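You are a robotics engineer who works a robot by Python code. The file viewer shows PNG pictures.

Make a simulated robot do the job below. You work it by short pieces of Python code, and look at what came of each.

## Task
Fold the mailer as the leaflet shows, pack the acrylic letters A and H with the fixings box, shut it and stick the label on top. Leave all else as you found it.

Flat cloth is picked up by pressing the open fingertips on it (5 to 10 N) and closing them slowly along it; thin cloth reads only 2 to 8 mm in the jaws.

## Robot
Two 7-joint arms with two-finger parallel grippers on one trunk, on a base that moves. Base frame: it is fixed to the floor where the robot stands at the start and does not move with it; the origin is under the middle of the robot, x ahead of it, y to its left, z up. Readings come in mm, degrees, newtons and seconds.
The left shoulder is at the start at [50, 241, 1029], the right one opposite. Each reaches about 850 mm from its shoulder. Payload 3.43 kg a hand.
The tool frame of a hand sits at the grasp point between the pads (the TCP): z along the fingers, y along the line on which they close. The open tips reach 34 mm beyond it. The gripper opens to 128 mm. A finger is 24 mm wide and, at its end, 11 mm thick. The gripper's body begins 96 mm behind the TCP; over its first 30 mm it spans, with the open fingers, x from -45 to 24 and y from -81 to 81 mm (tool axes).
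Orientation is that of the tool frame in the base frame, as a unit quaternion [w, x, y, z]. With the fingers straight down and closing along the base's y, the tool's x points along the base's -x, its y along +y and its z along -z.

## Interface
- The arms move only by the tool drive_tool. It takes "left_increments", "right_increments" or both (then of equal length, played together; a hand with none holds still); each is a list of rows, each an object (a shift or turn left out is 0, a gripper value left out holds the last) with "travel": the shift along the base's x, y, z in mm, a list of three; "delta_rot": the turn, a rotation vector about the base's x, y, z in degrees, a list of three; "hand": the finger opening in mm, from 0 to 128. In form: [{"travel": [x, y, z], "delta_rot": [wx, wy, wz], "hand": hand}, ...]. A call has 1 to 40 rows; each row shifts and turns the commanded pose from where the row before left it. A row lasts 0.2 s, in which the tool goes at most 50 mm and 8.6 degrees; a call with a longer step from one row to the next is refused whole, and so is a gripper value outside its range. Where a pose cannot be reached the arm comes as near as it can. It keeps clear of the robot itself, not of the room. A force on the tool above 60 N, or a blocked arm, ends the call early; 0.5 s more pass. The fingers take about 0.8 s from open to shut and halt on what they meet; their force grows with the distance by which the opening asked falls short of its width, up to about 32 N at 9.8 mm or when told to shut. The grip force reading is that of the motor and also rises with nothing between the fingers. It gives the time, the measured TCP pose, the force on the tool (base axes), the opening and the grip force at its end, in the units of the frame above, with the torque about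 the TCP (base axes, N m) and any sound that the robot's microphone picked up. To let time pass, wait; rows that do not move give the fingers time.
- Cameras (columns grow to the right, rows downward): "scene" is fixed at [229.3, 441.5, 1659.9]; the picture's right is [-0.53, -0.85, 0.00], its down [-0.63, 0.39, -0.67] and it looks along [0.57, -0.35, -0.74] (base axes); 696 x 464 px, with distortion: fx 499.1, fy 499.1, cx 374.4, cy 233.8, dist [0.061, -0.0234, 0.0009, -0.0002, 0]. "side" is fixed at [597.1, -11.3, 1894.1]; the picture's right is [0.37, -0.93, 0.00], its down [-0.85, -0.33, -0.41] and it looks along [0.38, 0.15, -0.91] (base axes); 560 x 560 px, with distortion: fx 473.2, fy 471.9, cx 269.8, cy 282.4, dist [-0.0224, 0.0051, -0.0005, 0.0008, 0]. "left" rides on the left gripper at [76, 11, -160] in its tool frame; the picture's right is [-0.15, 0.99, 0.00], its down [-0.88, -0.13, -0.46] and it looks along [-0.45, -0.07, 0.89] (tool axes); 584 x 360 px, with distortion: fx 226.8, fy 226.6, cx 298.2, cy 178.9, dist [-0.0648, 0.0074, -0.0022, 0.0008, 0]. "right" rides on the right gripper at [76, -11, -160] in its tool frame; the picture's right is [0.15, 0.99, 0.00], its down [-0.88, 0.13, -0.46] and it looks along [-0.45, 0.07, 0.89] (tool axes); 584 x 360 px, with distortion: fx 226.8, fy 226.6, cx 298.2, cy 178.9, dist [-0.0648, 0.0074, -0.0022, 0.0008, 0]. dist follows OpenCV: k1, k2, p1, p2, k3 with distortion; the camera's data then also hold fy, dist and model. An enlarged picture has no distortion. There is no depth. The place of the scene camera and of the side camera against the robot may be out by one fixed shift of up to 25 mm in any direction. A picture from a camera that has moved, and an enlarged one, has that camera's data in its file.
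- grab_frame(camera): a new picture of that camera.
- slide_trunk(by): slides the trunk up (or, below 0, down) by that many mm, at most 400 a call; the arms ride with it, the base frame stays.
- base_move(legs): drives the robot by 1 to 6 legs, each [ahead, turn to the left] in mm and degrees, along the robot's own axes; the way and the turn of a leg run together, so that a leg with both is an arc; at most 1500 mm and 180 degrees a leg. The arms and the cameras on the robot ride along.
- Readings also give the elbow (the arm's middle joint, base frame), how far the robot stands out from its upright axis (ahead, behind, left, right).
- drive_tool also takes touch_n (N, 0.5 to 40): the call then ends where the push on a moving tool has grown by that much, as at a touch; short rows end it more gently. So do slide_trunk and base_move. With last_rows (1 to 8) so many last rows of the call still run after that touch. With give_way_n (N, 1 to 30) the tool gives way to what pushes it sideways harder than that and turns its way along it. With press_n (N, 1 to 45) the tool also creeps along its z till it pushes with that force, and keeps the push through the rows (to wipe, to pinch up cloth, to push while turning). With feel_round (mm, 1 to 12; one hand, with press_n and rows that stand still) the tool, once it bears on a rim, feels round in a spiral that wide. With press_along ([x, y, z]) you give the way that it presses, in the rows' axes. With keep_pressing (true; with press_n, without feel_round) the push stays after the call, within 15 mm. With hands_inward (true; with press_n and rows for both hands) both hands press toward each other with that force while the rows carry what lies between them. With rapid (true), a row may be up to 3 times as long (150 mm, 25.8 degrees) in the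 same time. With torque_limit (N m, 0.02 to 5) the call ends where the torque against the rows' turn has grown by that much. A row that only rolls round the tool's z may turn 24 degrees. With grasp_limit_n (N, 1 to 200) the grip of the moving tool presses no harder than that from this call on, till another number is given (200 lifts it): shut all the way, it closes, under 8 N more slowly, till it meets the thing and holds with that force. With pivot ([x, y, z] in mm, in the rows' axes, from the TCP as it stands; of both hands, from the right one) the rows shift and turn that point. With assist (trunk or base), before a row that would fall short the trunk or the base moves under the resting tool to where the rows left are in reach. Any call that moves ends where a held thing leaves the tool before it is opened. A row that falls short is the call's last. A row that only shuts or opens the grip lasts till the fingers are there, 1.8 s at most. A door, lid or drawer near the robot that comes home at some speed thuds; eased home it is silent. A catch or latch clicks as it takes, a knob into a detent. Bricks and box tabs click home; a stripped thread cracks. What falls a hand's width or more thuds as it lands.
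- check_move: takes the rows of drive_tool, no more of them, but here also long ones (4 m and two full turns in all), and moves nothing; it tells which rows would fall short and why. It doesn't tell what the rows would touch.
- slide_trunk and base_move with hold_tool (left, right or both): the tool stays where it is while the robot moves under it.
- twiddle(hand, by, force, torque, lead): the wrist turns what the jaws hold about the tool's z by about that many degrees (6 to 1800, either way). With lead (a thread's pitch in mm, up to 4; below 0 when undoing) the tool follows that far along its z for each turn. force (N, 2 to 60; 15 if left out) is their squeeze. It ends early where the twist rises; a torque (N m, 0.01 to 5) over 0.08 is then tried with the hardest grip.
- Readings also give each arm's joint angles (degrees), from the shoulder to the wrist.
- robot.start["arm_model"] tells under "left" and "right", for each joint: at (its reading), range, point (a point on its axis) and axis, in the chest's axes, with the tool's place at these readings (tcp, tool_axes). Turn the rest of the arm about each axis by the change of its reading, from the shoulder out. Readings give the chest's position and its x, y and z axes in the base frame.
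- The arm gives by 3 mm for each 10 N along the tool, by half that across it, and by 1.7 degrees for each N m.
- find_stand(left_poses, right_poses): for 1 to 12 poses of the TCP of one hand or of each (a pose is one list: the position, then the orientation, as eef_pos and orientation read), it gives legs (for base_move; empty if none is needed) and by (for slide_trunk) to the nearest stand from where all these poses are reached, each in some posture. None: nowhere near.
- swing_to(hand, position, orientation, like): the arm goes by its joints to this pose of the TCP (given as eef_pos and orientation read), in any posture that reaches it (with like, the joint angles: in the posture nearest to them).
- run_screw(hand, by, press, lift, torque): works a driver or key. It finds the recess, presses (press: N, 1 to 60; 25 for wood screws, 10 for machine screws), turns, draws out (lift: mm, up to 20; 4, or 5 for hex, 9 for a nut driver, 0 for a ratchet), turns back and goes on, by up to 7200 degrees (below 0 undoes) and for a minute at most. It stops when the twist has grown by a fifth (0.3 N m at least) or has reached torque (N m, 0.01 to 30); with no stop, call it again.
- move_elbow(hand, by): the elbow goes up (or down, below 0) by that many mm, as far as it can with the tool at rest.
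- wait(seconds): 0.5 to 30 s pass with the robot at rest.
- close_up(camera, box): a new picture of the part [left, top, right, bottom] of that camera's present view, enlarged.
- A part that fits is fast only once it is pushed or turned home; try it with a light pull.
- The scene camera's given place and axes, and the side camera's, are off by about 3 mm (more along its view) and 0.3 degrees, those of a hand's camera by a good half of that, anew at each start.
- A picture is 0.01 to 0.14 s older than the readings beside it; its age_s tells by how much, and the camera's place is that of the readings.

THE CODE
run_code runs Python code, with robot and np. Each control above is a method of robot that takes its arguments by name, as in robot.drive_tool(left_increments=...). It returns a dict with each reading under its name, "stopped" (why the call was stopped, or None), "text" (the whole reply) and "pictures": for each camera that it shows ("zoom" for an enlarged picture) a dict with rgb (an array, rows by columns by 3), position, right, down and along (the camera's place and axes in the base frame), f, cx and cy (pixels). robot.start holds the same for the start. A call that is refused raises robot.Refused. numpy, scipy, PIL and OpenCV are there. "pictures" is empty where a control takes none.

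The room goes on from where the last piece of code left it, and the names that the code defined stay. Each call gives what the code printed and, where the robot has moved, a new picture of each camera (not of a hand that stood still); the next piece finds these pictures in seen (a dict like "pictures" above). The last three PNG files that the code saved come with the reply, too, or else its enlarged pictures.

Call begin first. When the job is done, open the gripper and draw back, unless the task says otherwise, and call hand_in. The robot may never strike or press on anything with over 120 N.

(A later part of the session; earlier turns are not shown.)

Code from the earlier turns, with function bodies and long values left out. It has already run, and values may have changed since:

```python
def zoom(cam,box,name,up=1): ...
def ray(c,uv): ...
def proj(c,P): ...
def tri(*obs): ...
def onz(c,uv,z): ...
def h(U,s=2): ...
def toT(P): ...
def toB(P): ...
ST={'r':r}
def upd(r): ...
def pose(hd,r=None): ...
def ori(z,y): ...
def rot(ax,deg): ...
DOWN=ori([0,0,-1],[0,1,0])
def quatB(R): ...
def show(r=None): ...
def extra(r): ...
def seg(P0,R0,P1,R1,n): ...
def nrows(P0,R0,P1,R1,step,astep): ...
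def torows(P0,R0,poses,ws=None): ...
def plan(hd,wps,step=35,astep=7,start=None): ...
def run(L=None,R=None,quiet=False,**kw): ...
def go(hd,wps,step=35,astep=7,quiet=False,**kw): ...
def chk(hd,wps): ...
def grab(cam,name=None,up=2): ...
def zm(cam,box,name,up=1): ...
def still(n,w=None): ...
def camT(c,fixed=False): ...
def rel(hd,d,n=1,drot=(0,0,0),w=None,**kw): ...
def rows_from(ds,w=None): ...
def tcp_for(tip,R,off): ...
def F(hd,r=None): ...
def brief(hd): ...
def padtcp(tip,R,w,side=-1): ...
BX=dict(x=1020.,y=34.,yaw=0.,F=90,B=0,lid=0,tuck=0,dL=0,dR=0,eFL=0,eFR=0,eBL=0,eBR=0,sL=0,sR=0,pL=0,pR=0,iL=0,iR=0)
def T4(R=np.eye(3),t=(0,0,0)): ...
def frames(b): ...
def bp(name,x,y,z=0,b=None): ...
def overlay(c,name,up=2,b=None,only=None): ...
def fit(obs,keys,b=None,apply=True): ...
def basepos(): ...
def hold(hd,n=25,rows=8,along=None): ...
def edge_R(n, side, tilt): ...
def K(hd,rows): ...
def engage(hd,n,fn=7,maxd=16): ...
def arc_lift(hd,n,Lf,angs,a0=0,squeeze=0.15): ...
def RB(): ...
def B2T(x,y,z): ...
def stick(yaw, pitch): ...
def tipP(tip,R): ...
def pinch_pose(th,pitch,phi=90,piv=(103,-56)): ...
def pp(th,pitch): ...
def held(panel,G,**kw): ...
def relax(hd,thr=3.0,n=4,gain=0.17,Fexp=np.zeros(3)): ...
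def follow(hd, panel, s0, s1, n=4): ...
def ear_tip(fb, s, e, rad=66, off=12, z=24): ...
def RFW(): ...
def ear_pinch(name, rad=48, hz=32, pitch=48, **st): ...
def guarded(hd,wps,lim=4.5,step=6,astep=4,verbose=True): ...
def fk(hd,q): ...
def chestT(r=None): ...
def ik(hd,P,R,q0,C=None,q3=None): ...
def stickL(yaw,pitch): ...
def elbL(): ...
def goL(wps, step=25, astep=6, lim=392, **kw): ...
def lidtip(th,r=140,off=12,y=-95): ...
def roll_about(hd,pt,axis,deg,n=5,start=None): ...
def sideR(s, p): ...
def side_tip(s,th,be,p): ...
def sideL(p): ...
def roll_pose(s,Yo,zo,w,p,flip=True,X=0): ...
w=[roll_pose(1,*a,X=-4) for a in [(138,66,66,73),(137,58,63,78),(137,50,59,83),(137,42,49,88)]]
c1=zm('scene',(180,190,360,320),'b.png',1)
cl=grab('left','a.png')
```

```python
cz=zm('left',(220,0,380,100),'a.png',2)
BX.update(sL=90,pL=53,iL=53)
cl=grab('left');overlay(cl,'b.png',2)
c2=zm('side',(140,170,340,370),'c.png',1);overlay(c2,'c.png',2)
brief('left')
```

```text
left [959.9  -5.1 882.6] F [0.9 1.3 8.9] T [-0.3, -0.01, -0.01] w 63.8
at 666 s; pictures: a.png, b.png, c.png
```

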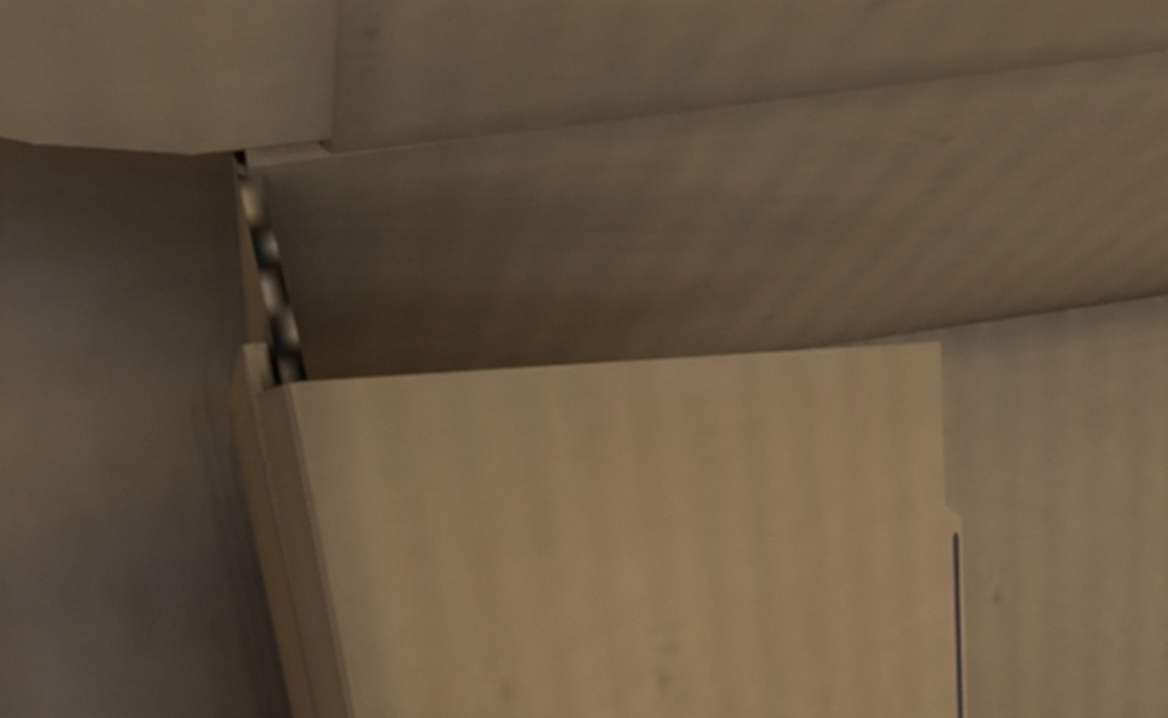

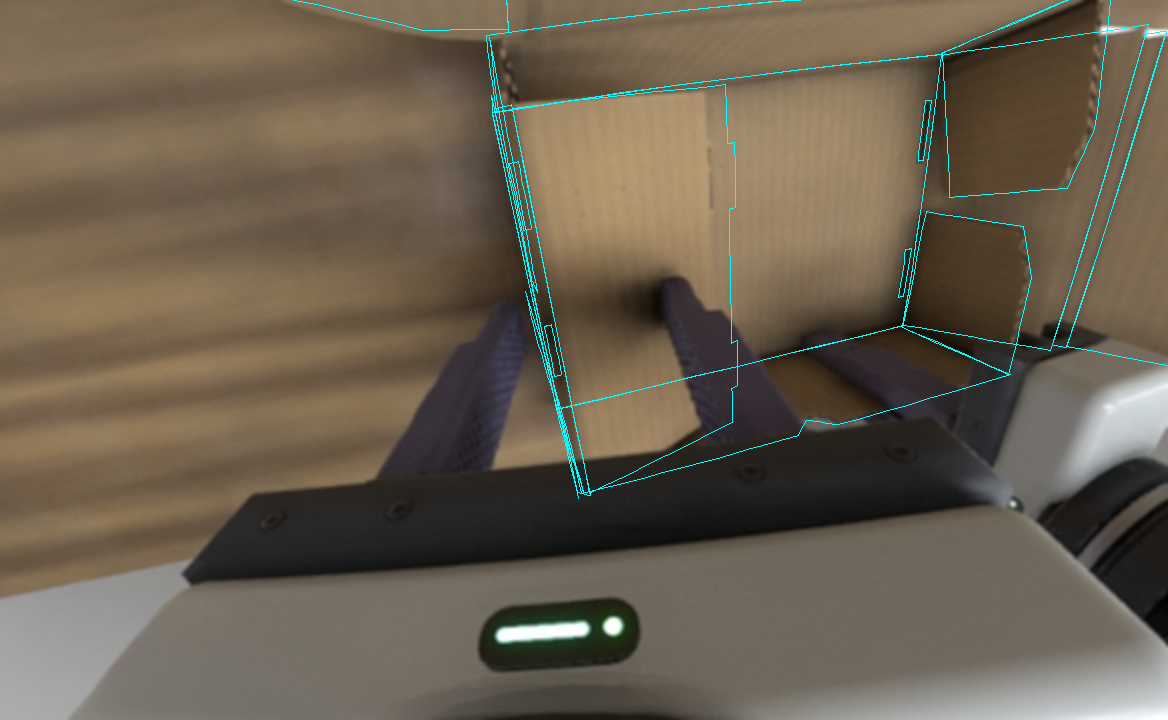

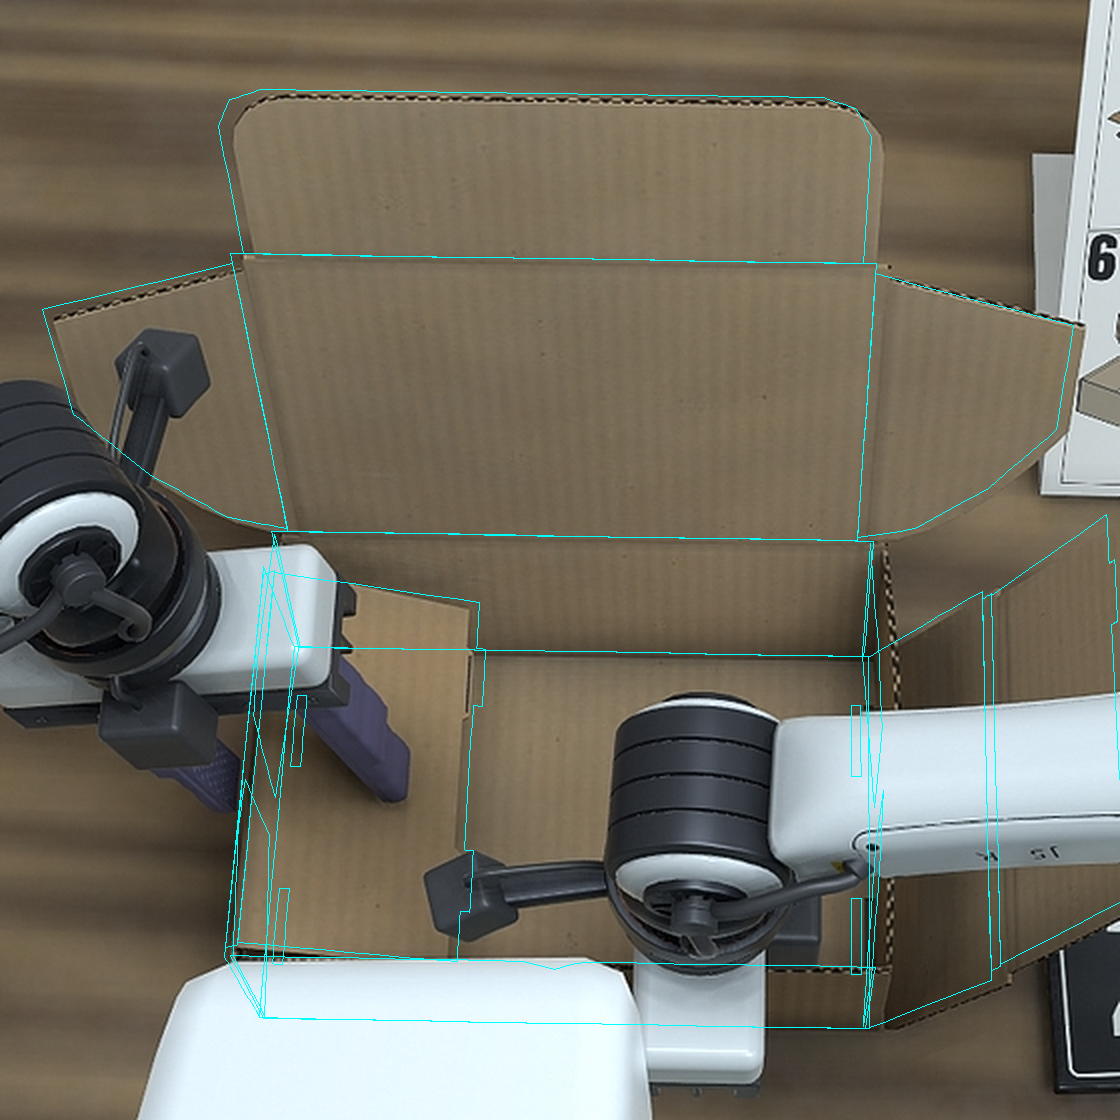

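```python
BX['y']=-122.5
ok=guarded('left',[roll_pose(1,142,70,68,73,X=-6),roll_pose(1,143,77,70,72,X=-20)],lim=10,step=5)
relax('right',1.5)
run(R=still(1,30)+still(2),quiet=True);brief('right')
rel('right',[0,0,120],5,quiet=True);brief('right')
Re=RB()@rot('y',-18)@DOWN;print(Re[:,2])
wps=[(B2T(-60,-110,175),rot('z',45)@Re),(tipP(B2T(25,-131,135),Re),Re,24)]
chk('right',wps)
go('right',wps,step=20,quiet=True);show()
cr=grab('right');overlay(cr,'a.png',2)
```

```text
0 left [958.4  -3.9 889.7] F [0.1 0.3 0.1] T [-0.03, -0.02, 0.01] w 67.5 
1 left [944.3  -0.9 904.7] F [-0.1 -0.1  0.3] T [-0.01, 0.03, 0.02] w 69.5 
right [ 877.4 -179.4  820.1] F [ 0.2 -0.5  0. ] T [-0.28, -0.11, 0.02] w 2.8 
right [ 877.2 -179.1  820.2] F [-0.4 -0.5 -0.8] T [-0.02, 0.01, 0.03] w 29.5 
right [ 877.2 -176.8  940.5] F [-0.2 -0.5  0.1] T [-0.02, -0.0, 0.0] w 29.5 
[ 0.3  0.  -1. ]
every row is in reach
t 680.4 stopped: None
  left P [944.6  -0.9 904.3] z [ 0.   -0.32 -0.95] y [ 0.   -0.95  0.32] F [-0.3  1.2  0.2] w 69.5 gf 0.5 elb [ 750.  284. 1034.] q [  58   40  -52  104 -100   95   54]
  right P [ 979.9 -254.3  947.8] z [ 0.31  0.   -0.95] y [-0.01  1.   -0.  ] F [ 0.2  0.6 -0.3] w 23.9 gf 0.0 elb [ 814. -538. 1218.] q [ 104   32 -103  109  -98   77 -102]
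  >> right joints allow a turn about the tool's z of: [280.0, -70.0]
at 680 s; pictures: scene, right, left, side, a.png
```

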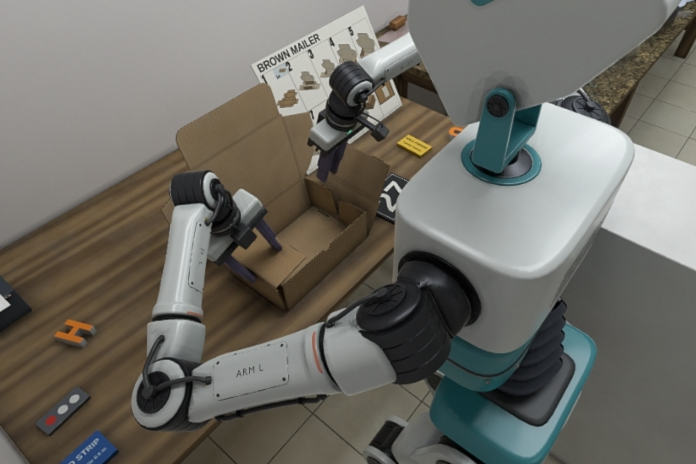

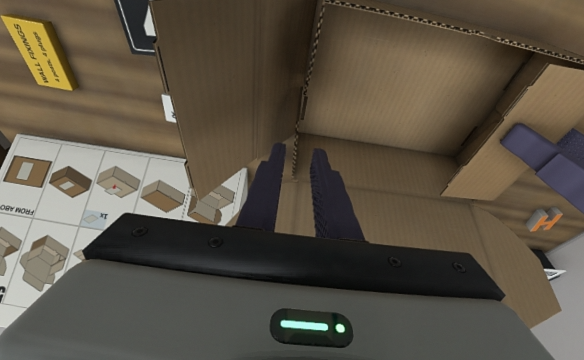

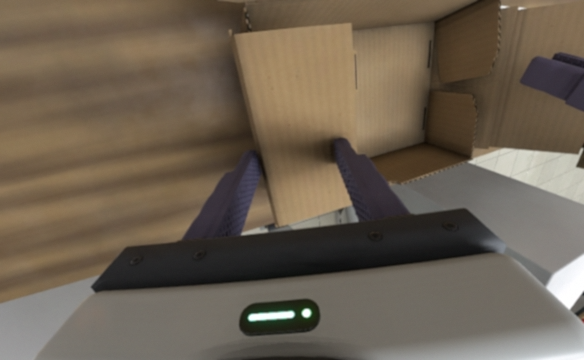

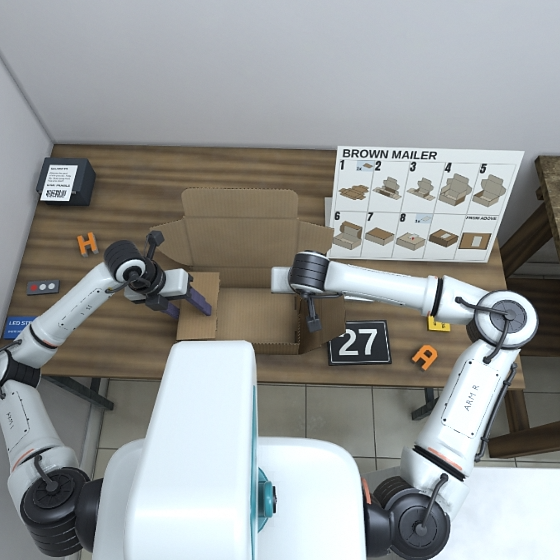

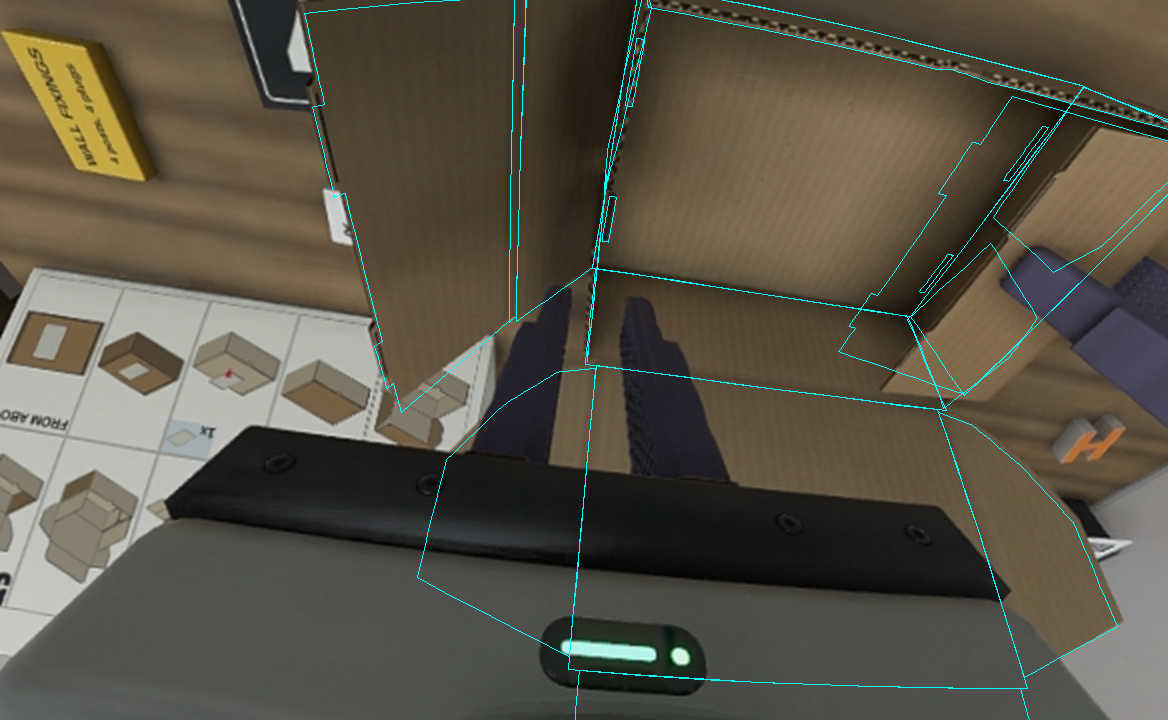

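```python
ok=guarded('right',[(tipP(B2T(38,-131.5,100),Re),Re),(tipP(B2T(47,-131.5,75),Re),Re),(tipP(B2T(54,-131.5,52),Re),Re)],lim=4,step=8)
if ok:
    run(R=still(1,0)+still(3),quiet=True);brief('right')
    relax('right',2)
    BX['B']=80
    follow('right','eBR',{'B':80},{'B':84},2)
    follow('right','eBR',{'B':84},{'B':88},2);BX['B']=88
brief('left')
cl=grab('left');overlay(cl,'a.png',2)
c2=zm('side',(140,170,340,370),'c.png',1);overlay(c2,'c.png',2)
```

```text
0 right [ 994.4 -254.7  915.1] F [0.1 0.5 0.2] T [-0.0, -0.04, 0.02] w 23.9 
1 right [1004.7 -253.3  889.7] F [0.  0.  0.2] T [-0.02, -0.02, 0.02] w 23.9 
2 right [1007.7 -252.9  865.4] F [-0.  -0.4 -0.5] T [0.0, -0.02, 0.0] w 23.9 
right [1007.8 -253.2  865.4] F [ 1.2 -1.2 -0.2] T [0.03, -0.04, -0.03] w 2.1 
right [1007.8 -253.2  865.4] F [ 1.2 -1.2 -0.2] T [0.03, -0.04, -0.03] w 2.1 
{'B': 84} right [1002.9 -251.7  864.2] F [0.7 0.1 0.9] T [0.01, 0.03, 0.06] w 2.1 
{'B': 88} right [ 997.2 -253.7  859.5] F [0.7 0.4 0.4] T [-0.02, 0.03, -0.02] w 2.1 
left [943.   -1.5 902.9] F [-0.4 -0.4  0.9] T [-0.05, -0.0, -0.03] w 69.6
at 689 s; pictures: scene, right, side, a.png, c.png
```

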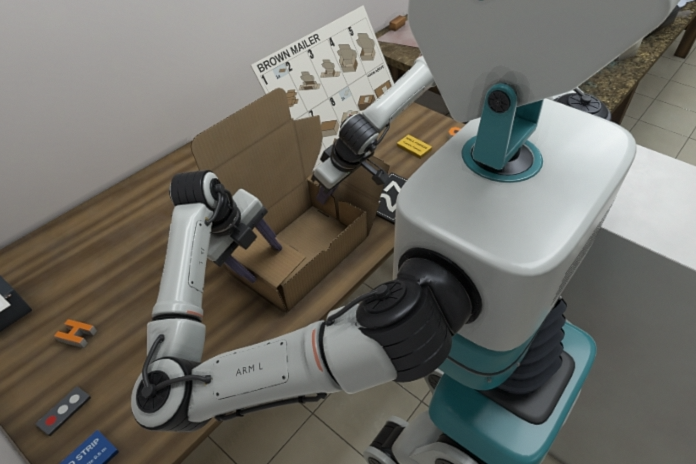

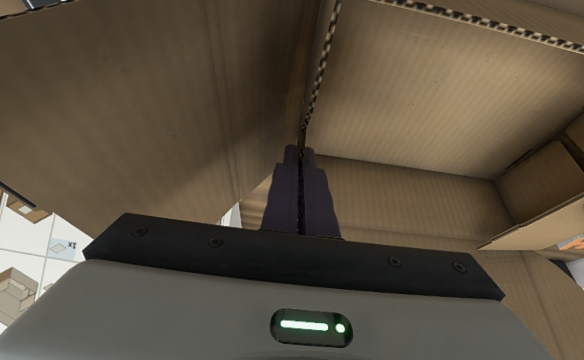

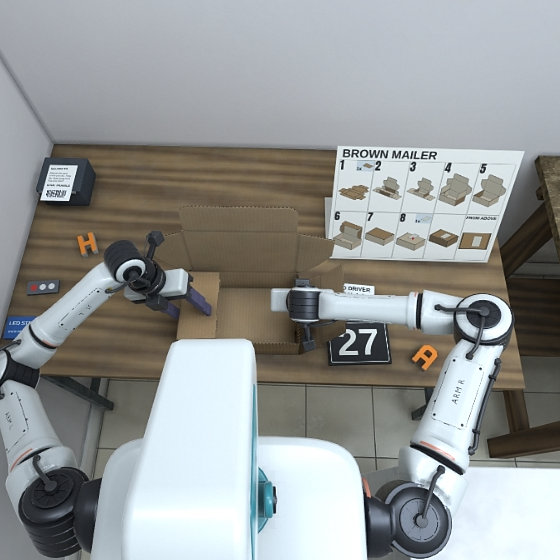

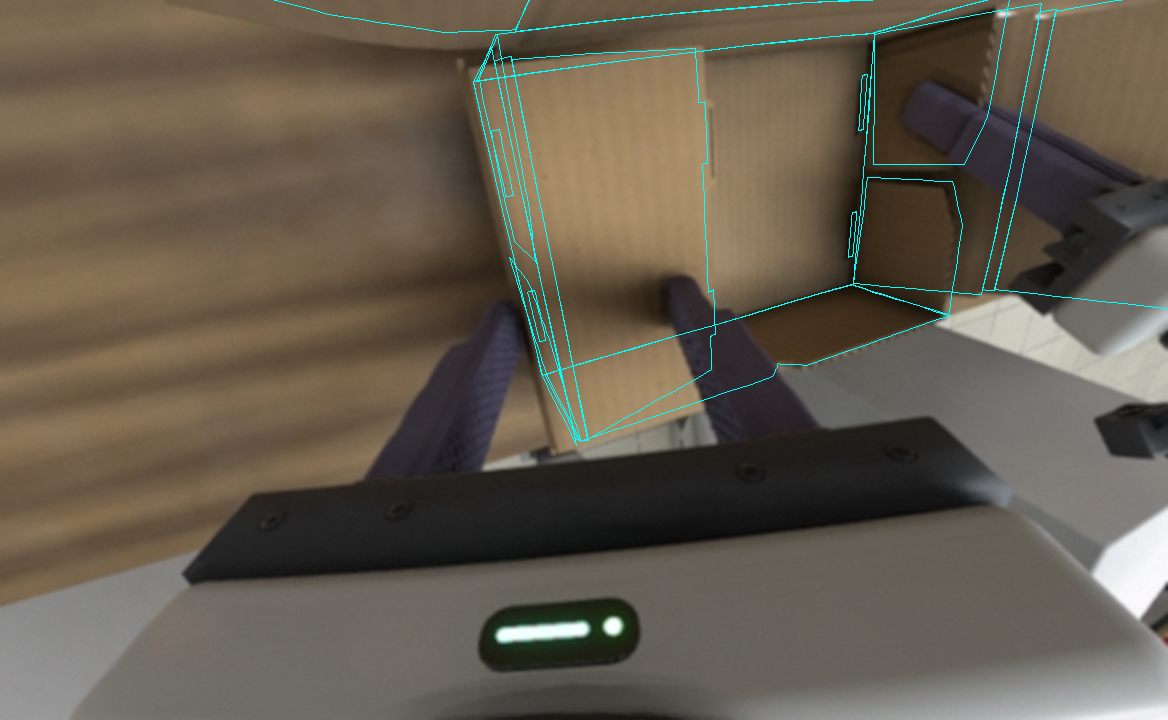

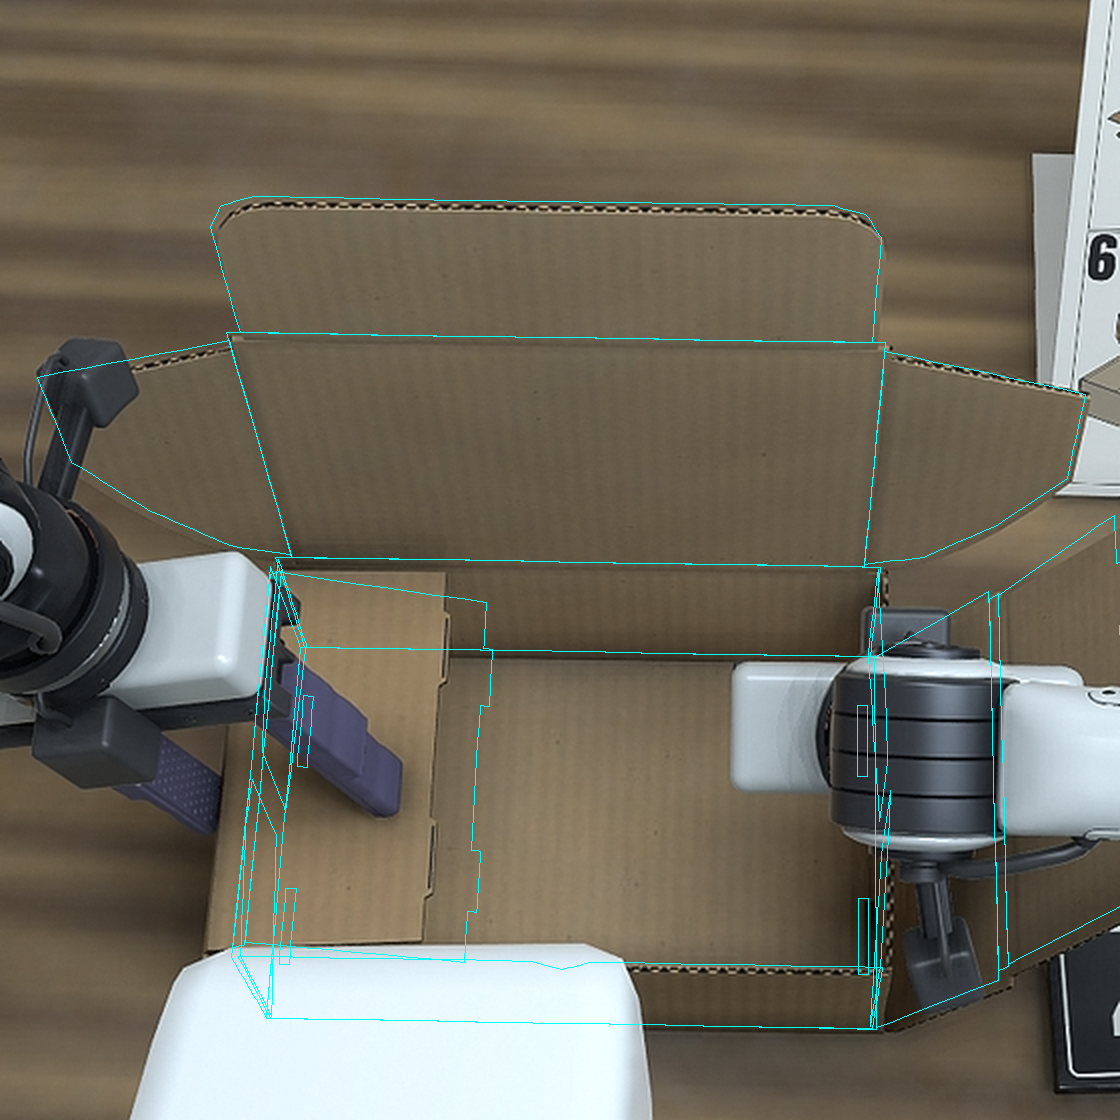

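```python
w=[roll_pose(1,*a,X=-18) for a in [(139,68,66,73),(137.5,58,63,78),(137.5,50,59,83),(137.5,42,49,88)]]
ok=guarded('left',w,lim=8,step=5);print(elbL());brief('right')
c1=zm('scene',(180,190,360,320),'b.png',1)
cr=grab('right','a.png')
```

```text
0 left [948.4  -7.4 890.9] F [-1.4 -0.6  1.2] T [-0.07, 0.01, 0.0] w 65.7 
1 left [945.7  -7.2 880.7] F [-0.1 -0.8  0.7] T [-0.05, -0.02, -0.02] w 63.0 
2 left [945.2 -10.4 869.6] F [ 0.6 -0.4  1.8] T [-0.08, -0.0, -0.01] w 59.2 
3 left [944.9  -8.9 857.2] F [ 0.3 -1.2  1.3] T [-0.05, -0.03, 0.04] w 49.2 
[ 775.8  240.7 1033.7]
right [ 996.9 -253.4  859.6] F [0.4 1.5 0.3] T [-0.03, 0.02, 0.05] w 2.1
at 694 s; pictures: scene, left, side, b.png, a.png
```

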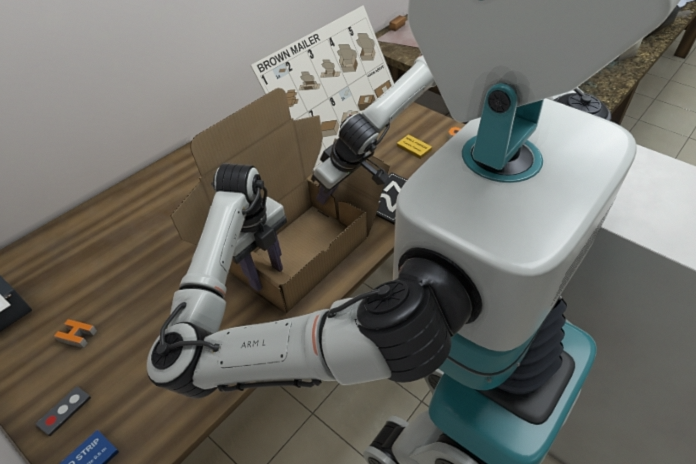

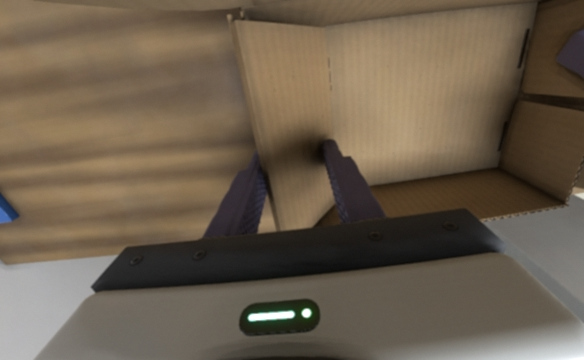

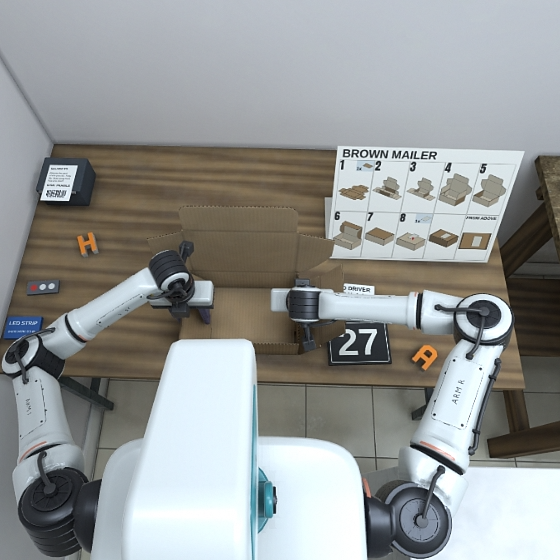

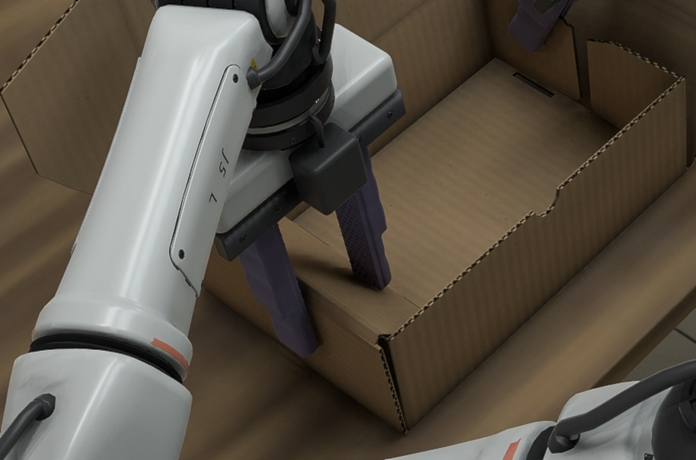

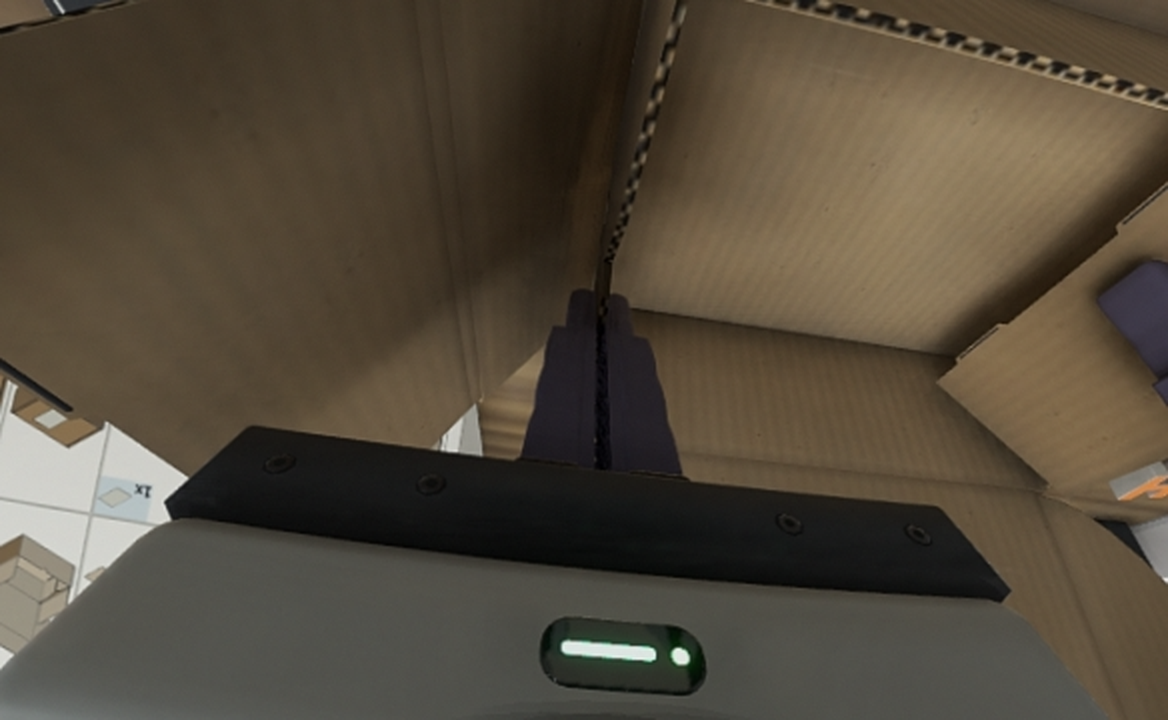

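```python
for a in [(137,32,37,90),(136.5,24,27,90),(136,20,20,90)]:
    ok=guarded('left',[roll_pose(1,*a,X=-16)],lim=9,step=4)
    r=ST['r'];print([l for l in r['text'].split('\n') if 'ound' in l or 'click' in l], r['left_grip force'] if 'left_grip force' in r else [k for k in r if 'grip' in k])
    if not ok: break
brief('right');show()
c1=zm('scene',(180,190,360,320),'b.png',1)
cl=grab('left','a.png')
```

```text
0 left [949.5  -2.8 848.1] F [ 0.2 -1.2  1.5] T [-0.06, 0.01, -0.02] w 37.2 
[] ['left_gripper_width', 'right_gripper_width']
0 left [946.8  -0.2 840.7] F [0.6 0.3 1.9] T [-0.06, -0.02, 0.0] w 25.4 
[] ['left_gripper_width', 'right_gripper_width']
0 left [946.5   3.9 835.2] F [ 0.  -1.9  0.4] T [-0.06, -0.04, -0.05] w 19.9 
[] ['left_gripper_width', 'right_gripper_width']
right [ 996.9 -253.3  859.5] F [ 0.   0.7 -0.1] T [-0.02, 0.03, 0.03] w 2.1 
t 697.2 stopped: None
  left P [946.5   3.9 835.2] z [-0.01 -0.   -1.  ] y [ 0.01 -1.    0.  ] F [ 0.  -1.9  0.4] w 19.9 gf 0.8 elb [ 774.  244. 1030.] q [  59   32  -66   98 -114  100   58]
  right P [ 996.9 -253.3  859.5] z [ 0.44  0.01 -0.9 ] y [-0.01  1.    0.  ] F [ 0.   0.7 -0.1] w 2.1 gf 32.0 elb [ 822. -527. 1173.] q [  94   31 -111  110 -121   68  -91]
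  >> left joints allow a turn about the tool's z of: [230.0, -120.0]
at 697 s; pictures: scene, left, side, b.png, a.png
```

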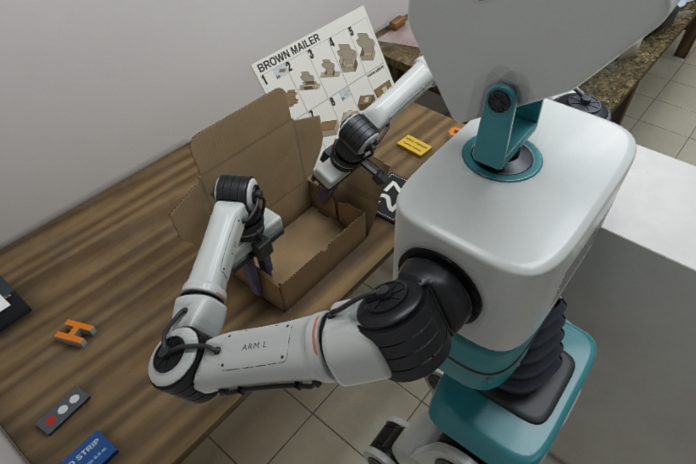

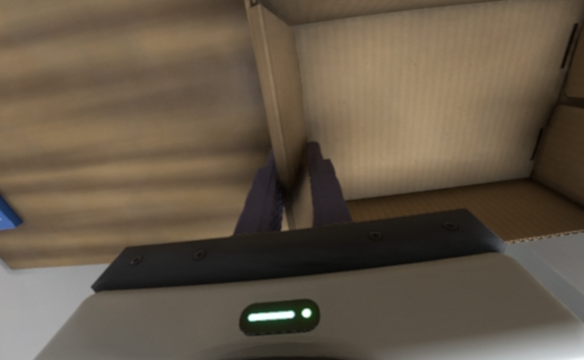

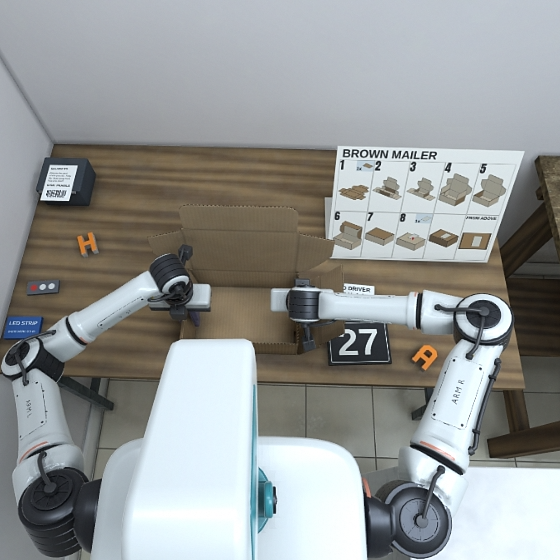

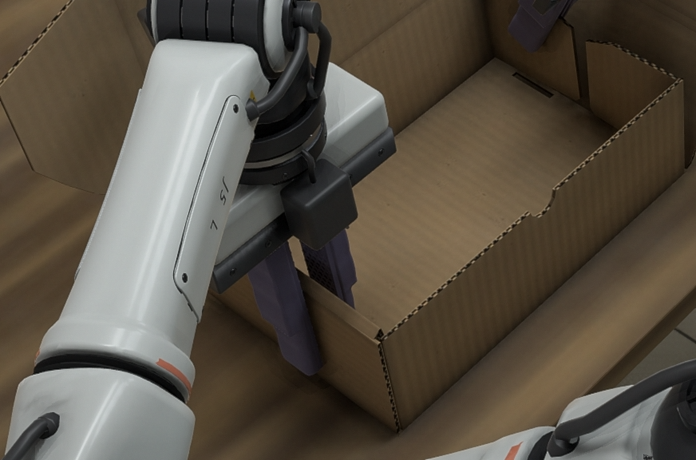

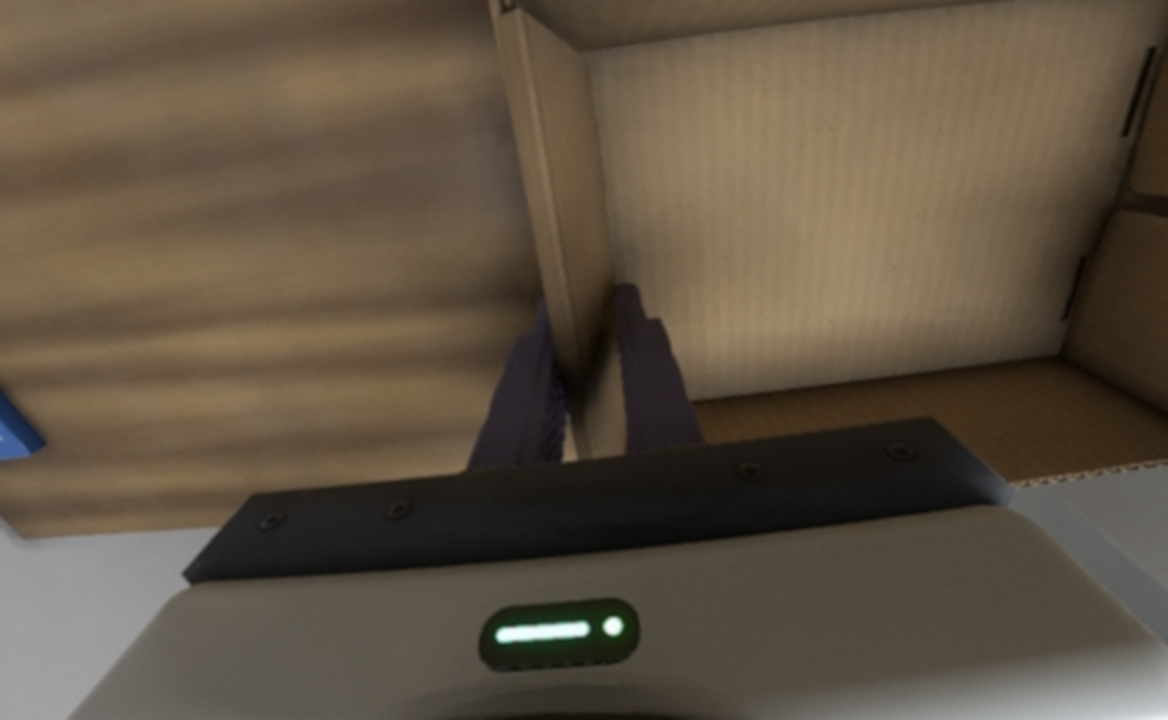

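```python
def snd():
    r=ST['r'];return [l for l in r['text'].split('\n') if any(s in l.lower() for s in('sound','click','heard','microph'))]
for w_,dy in [(14,2.0),(9,1.0),(0,0)]:
    rel('left',[0,dy,0],1,w=w_,quiet=True);s=snd();run(L=still(4),quiet=True);brief('left');print(s,snd())
show()
print(ST['r']['text'])
cl=grab('left','a.png')
```

```text
left [946.2   4.7 836.6] F [-0.4 -0.5  0.2] T [-0.01, -0.01, -0.03] w 14.6 
[] []
left [945.7   7.4 836.7] F [-1.   0.6 -0.3] T [0.01, 0.03, -0.05] w 10.1 
[] []
left [945.6   7.2 836.8] F [-1.2  1.4  0.1] T [0.16, 0.05, -0.2] w 8.4 
[] []
t 703.0 stopped: None
  left P [945.6   7.2 836.8] z [-0.    0.01 -1.  ] y [ 0.   -1.   -0.01] F [-1.2  1.4  0.1] w 8.4 gf 32.0 elb [ 774.  249. 1032.] q [  59   33  -66   99 -115  100   58]
  right P [ 996.6 -254.2  858.6] z [ 0.44  0.   -0.9 ] y [-0.01  1.    0.  ] F [ 0.8 -1.6  0.3] w 2.1 gf 32.6 elb [ 822. -534. 1171.] q [  93   31 -111  110 -122   68  -91]
  >> left joints allow a turn about the tool's z of: [230.0, -120.0]
t: 703.0
left_eef_pos: [887.2, 327.1, 836.8]
left_orientation: [-0.003, 0.985, 0.174, -0.002]
left_contact_force: [-1.6, 0.9, 0.1]
left_mean force: [-2.2, 1.06, 0.25]
left_torque: [0.13, 0.1, -0.2]
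left_gripper_width: 8.4
left_finger_force: 32.0
left_joint angles: [59.3, 32.6, -65.9, 98.8, -114.7, 99.8, 58.0]
left_elbow: [643.6, 496.0, 1032.3]
right_eef_pos: [1023.8, 98.4, 858.6]
right_orientation: [0.22, -0.17, 0.96, 0.04]
right_contact_force: [1.3, -1.2, 0.3]
right_mean force: [1.8, -1.28, 0.34]
right_torque: [0.04, -0.02, -0.11]
right_gripper_width: 2.1
right_finger_force: 32.6
right_joint angles: [93.4, 30.9, -111.3, 109.6, -121.5, 67.9, -90.8]
right_elbow: [954.5, -223.4, 1170.6]
left joints allow a turn about the tool's z of: [230.0, -120.0]
trunk travel left (down, up): [-334.0, 67.0]
robot x, y, heading: [513.4, 23.8, 20.5]
stands out: [558.0, 280.0, 463.0, 450.0]
chest position: [513.8, 25.1, 1162.8]
chest axes: [[0.9358, 0.3526, -0.0001], [-0.3526, 0.9358, 0.0], [0.0001, 0.0, 1.0]]
at 703 s; pictures: scene, left, side, a.png
```

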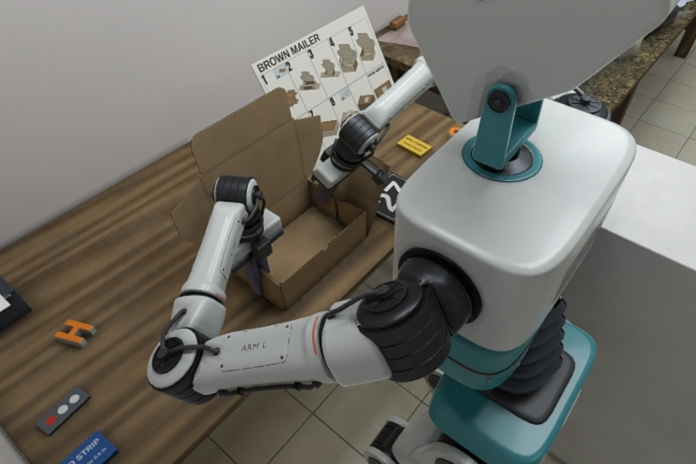

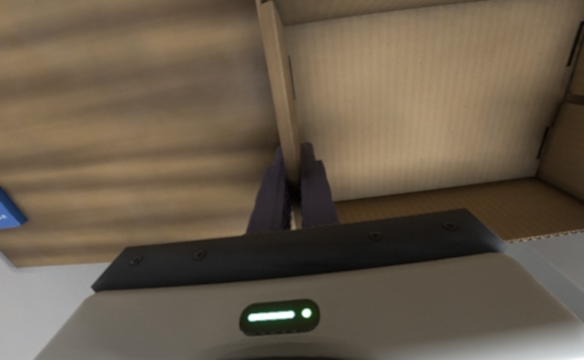

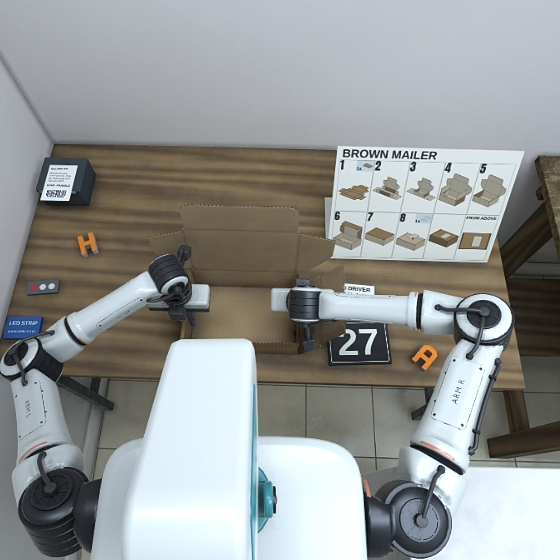

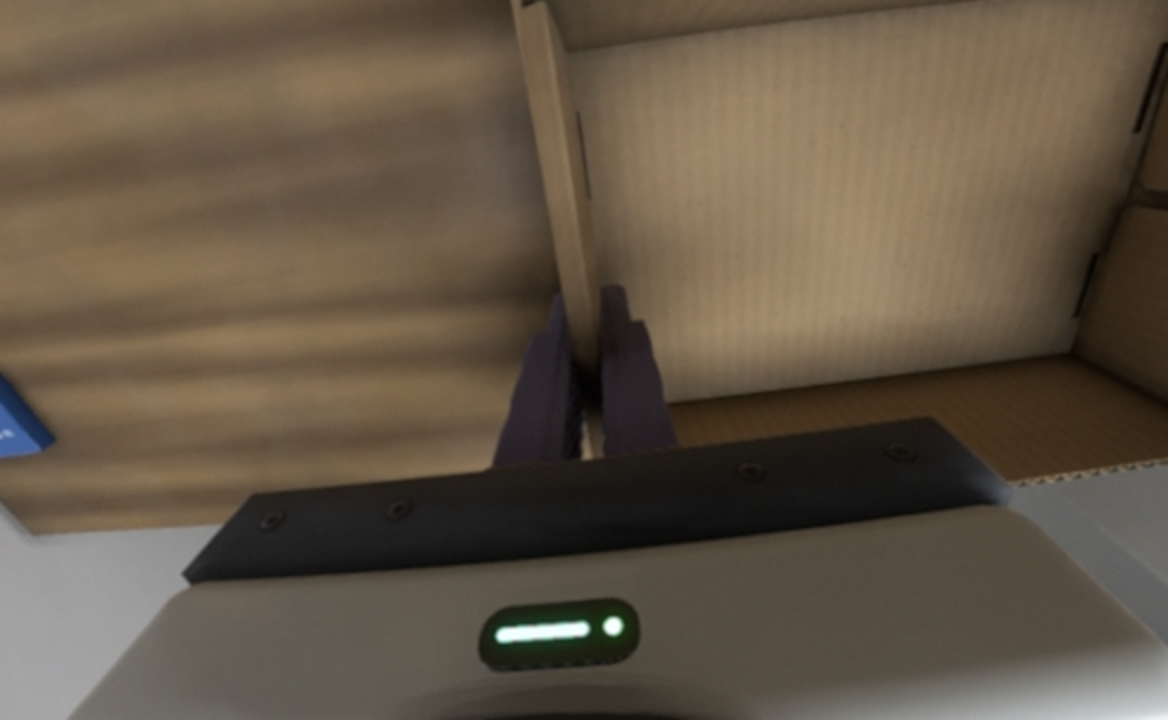

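```python
run(L=still(1,20)+still(4),quiet=True);brief('left');print(snd())
cz=zm('left',(230,0,390,190),'a.png',1)
run(L=still(1,40)+still(4),quiet=True);brief('left');print(snd())
cz=zm('left',(230,0,390,190),'b.png',1)
cz=zm('right',(440,100,584,260),'c.png',1)
```

```text
left [945.9   6.7 837.8] F [ 0.7 -1.2  0.5] T [-0.05, -0.03, 0.03] w 20.5 
[]
left [945.9   6.7 837.9] F [-0.6 -0.2  0.7] T [-0.03, -0.02, -0.02] w 39.6 
[]
at 706 s; pictures: scene, left, side, a.png, b.png, c.png
```

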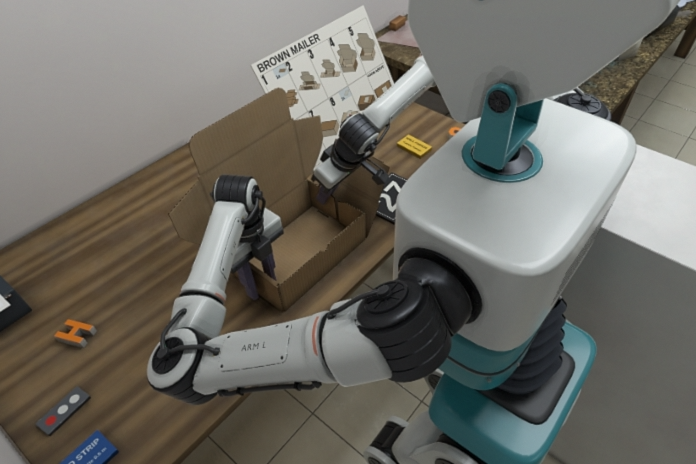

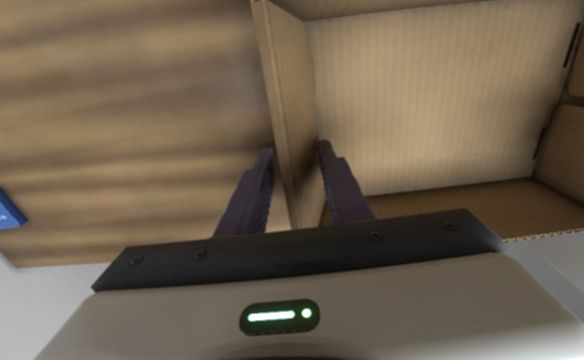

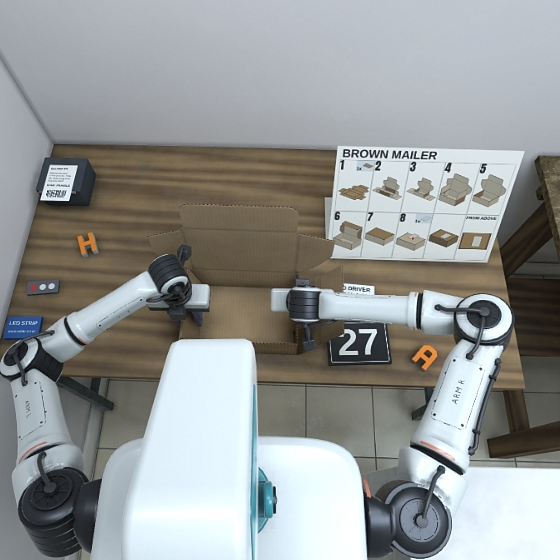

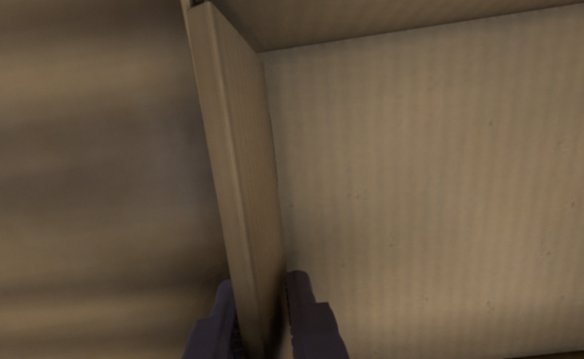

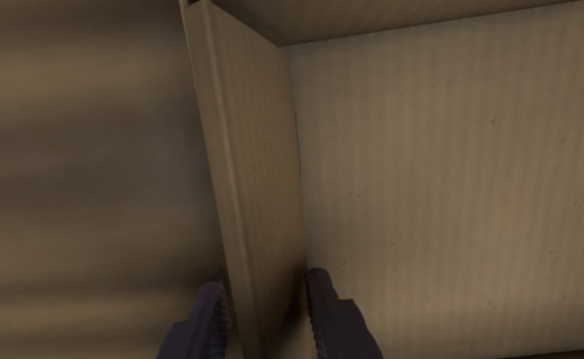

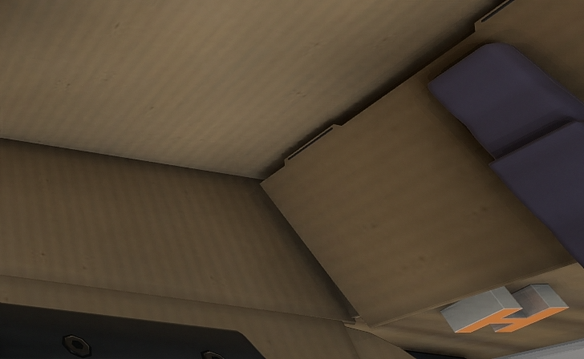

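```python
run(L=still(1,16)+still(3),quiet=True);brief('left');print(snd())
cz=zm('right',(470,120,566,200),'a.png',2)
run(L=still(1,0)+still(4),quiet=True);brief('left');print(snd())
cz=zm('right',(470,120,566,200),'b.png',2)
cz=zm('left',(235,0,335,110),'c.png',2)
```

```text
left [946.4   7.9 837.1] F [-0.6 -1.  -0.7] T [-0.06, 0.01, -0.02] w 15.6 
[]
left [946.9   7.4 836.5] F [-2.1  3.   0.2] T [0.1, -0.07, -0.41] w 8.0 
[]
at 710 s; pictures: scene, left, side, a.png, b.png, c.png
```

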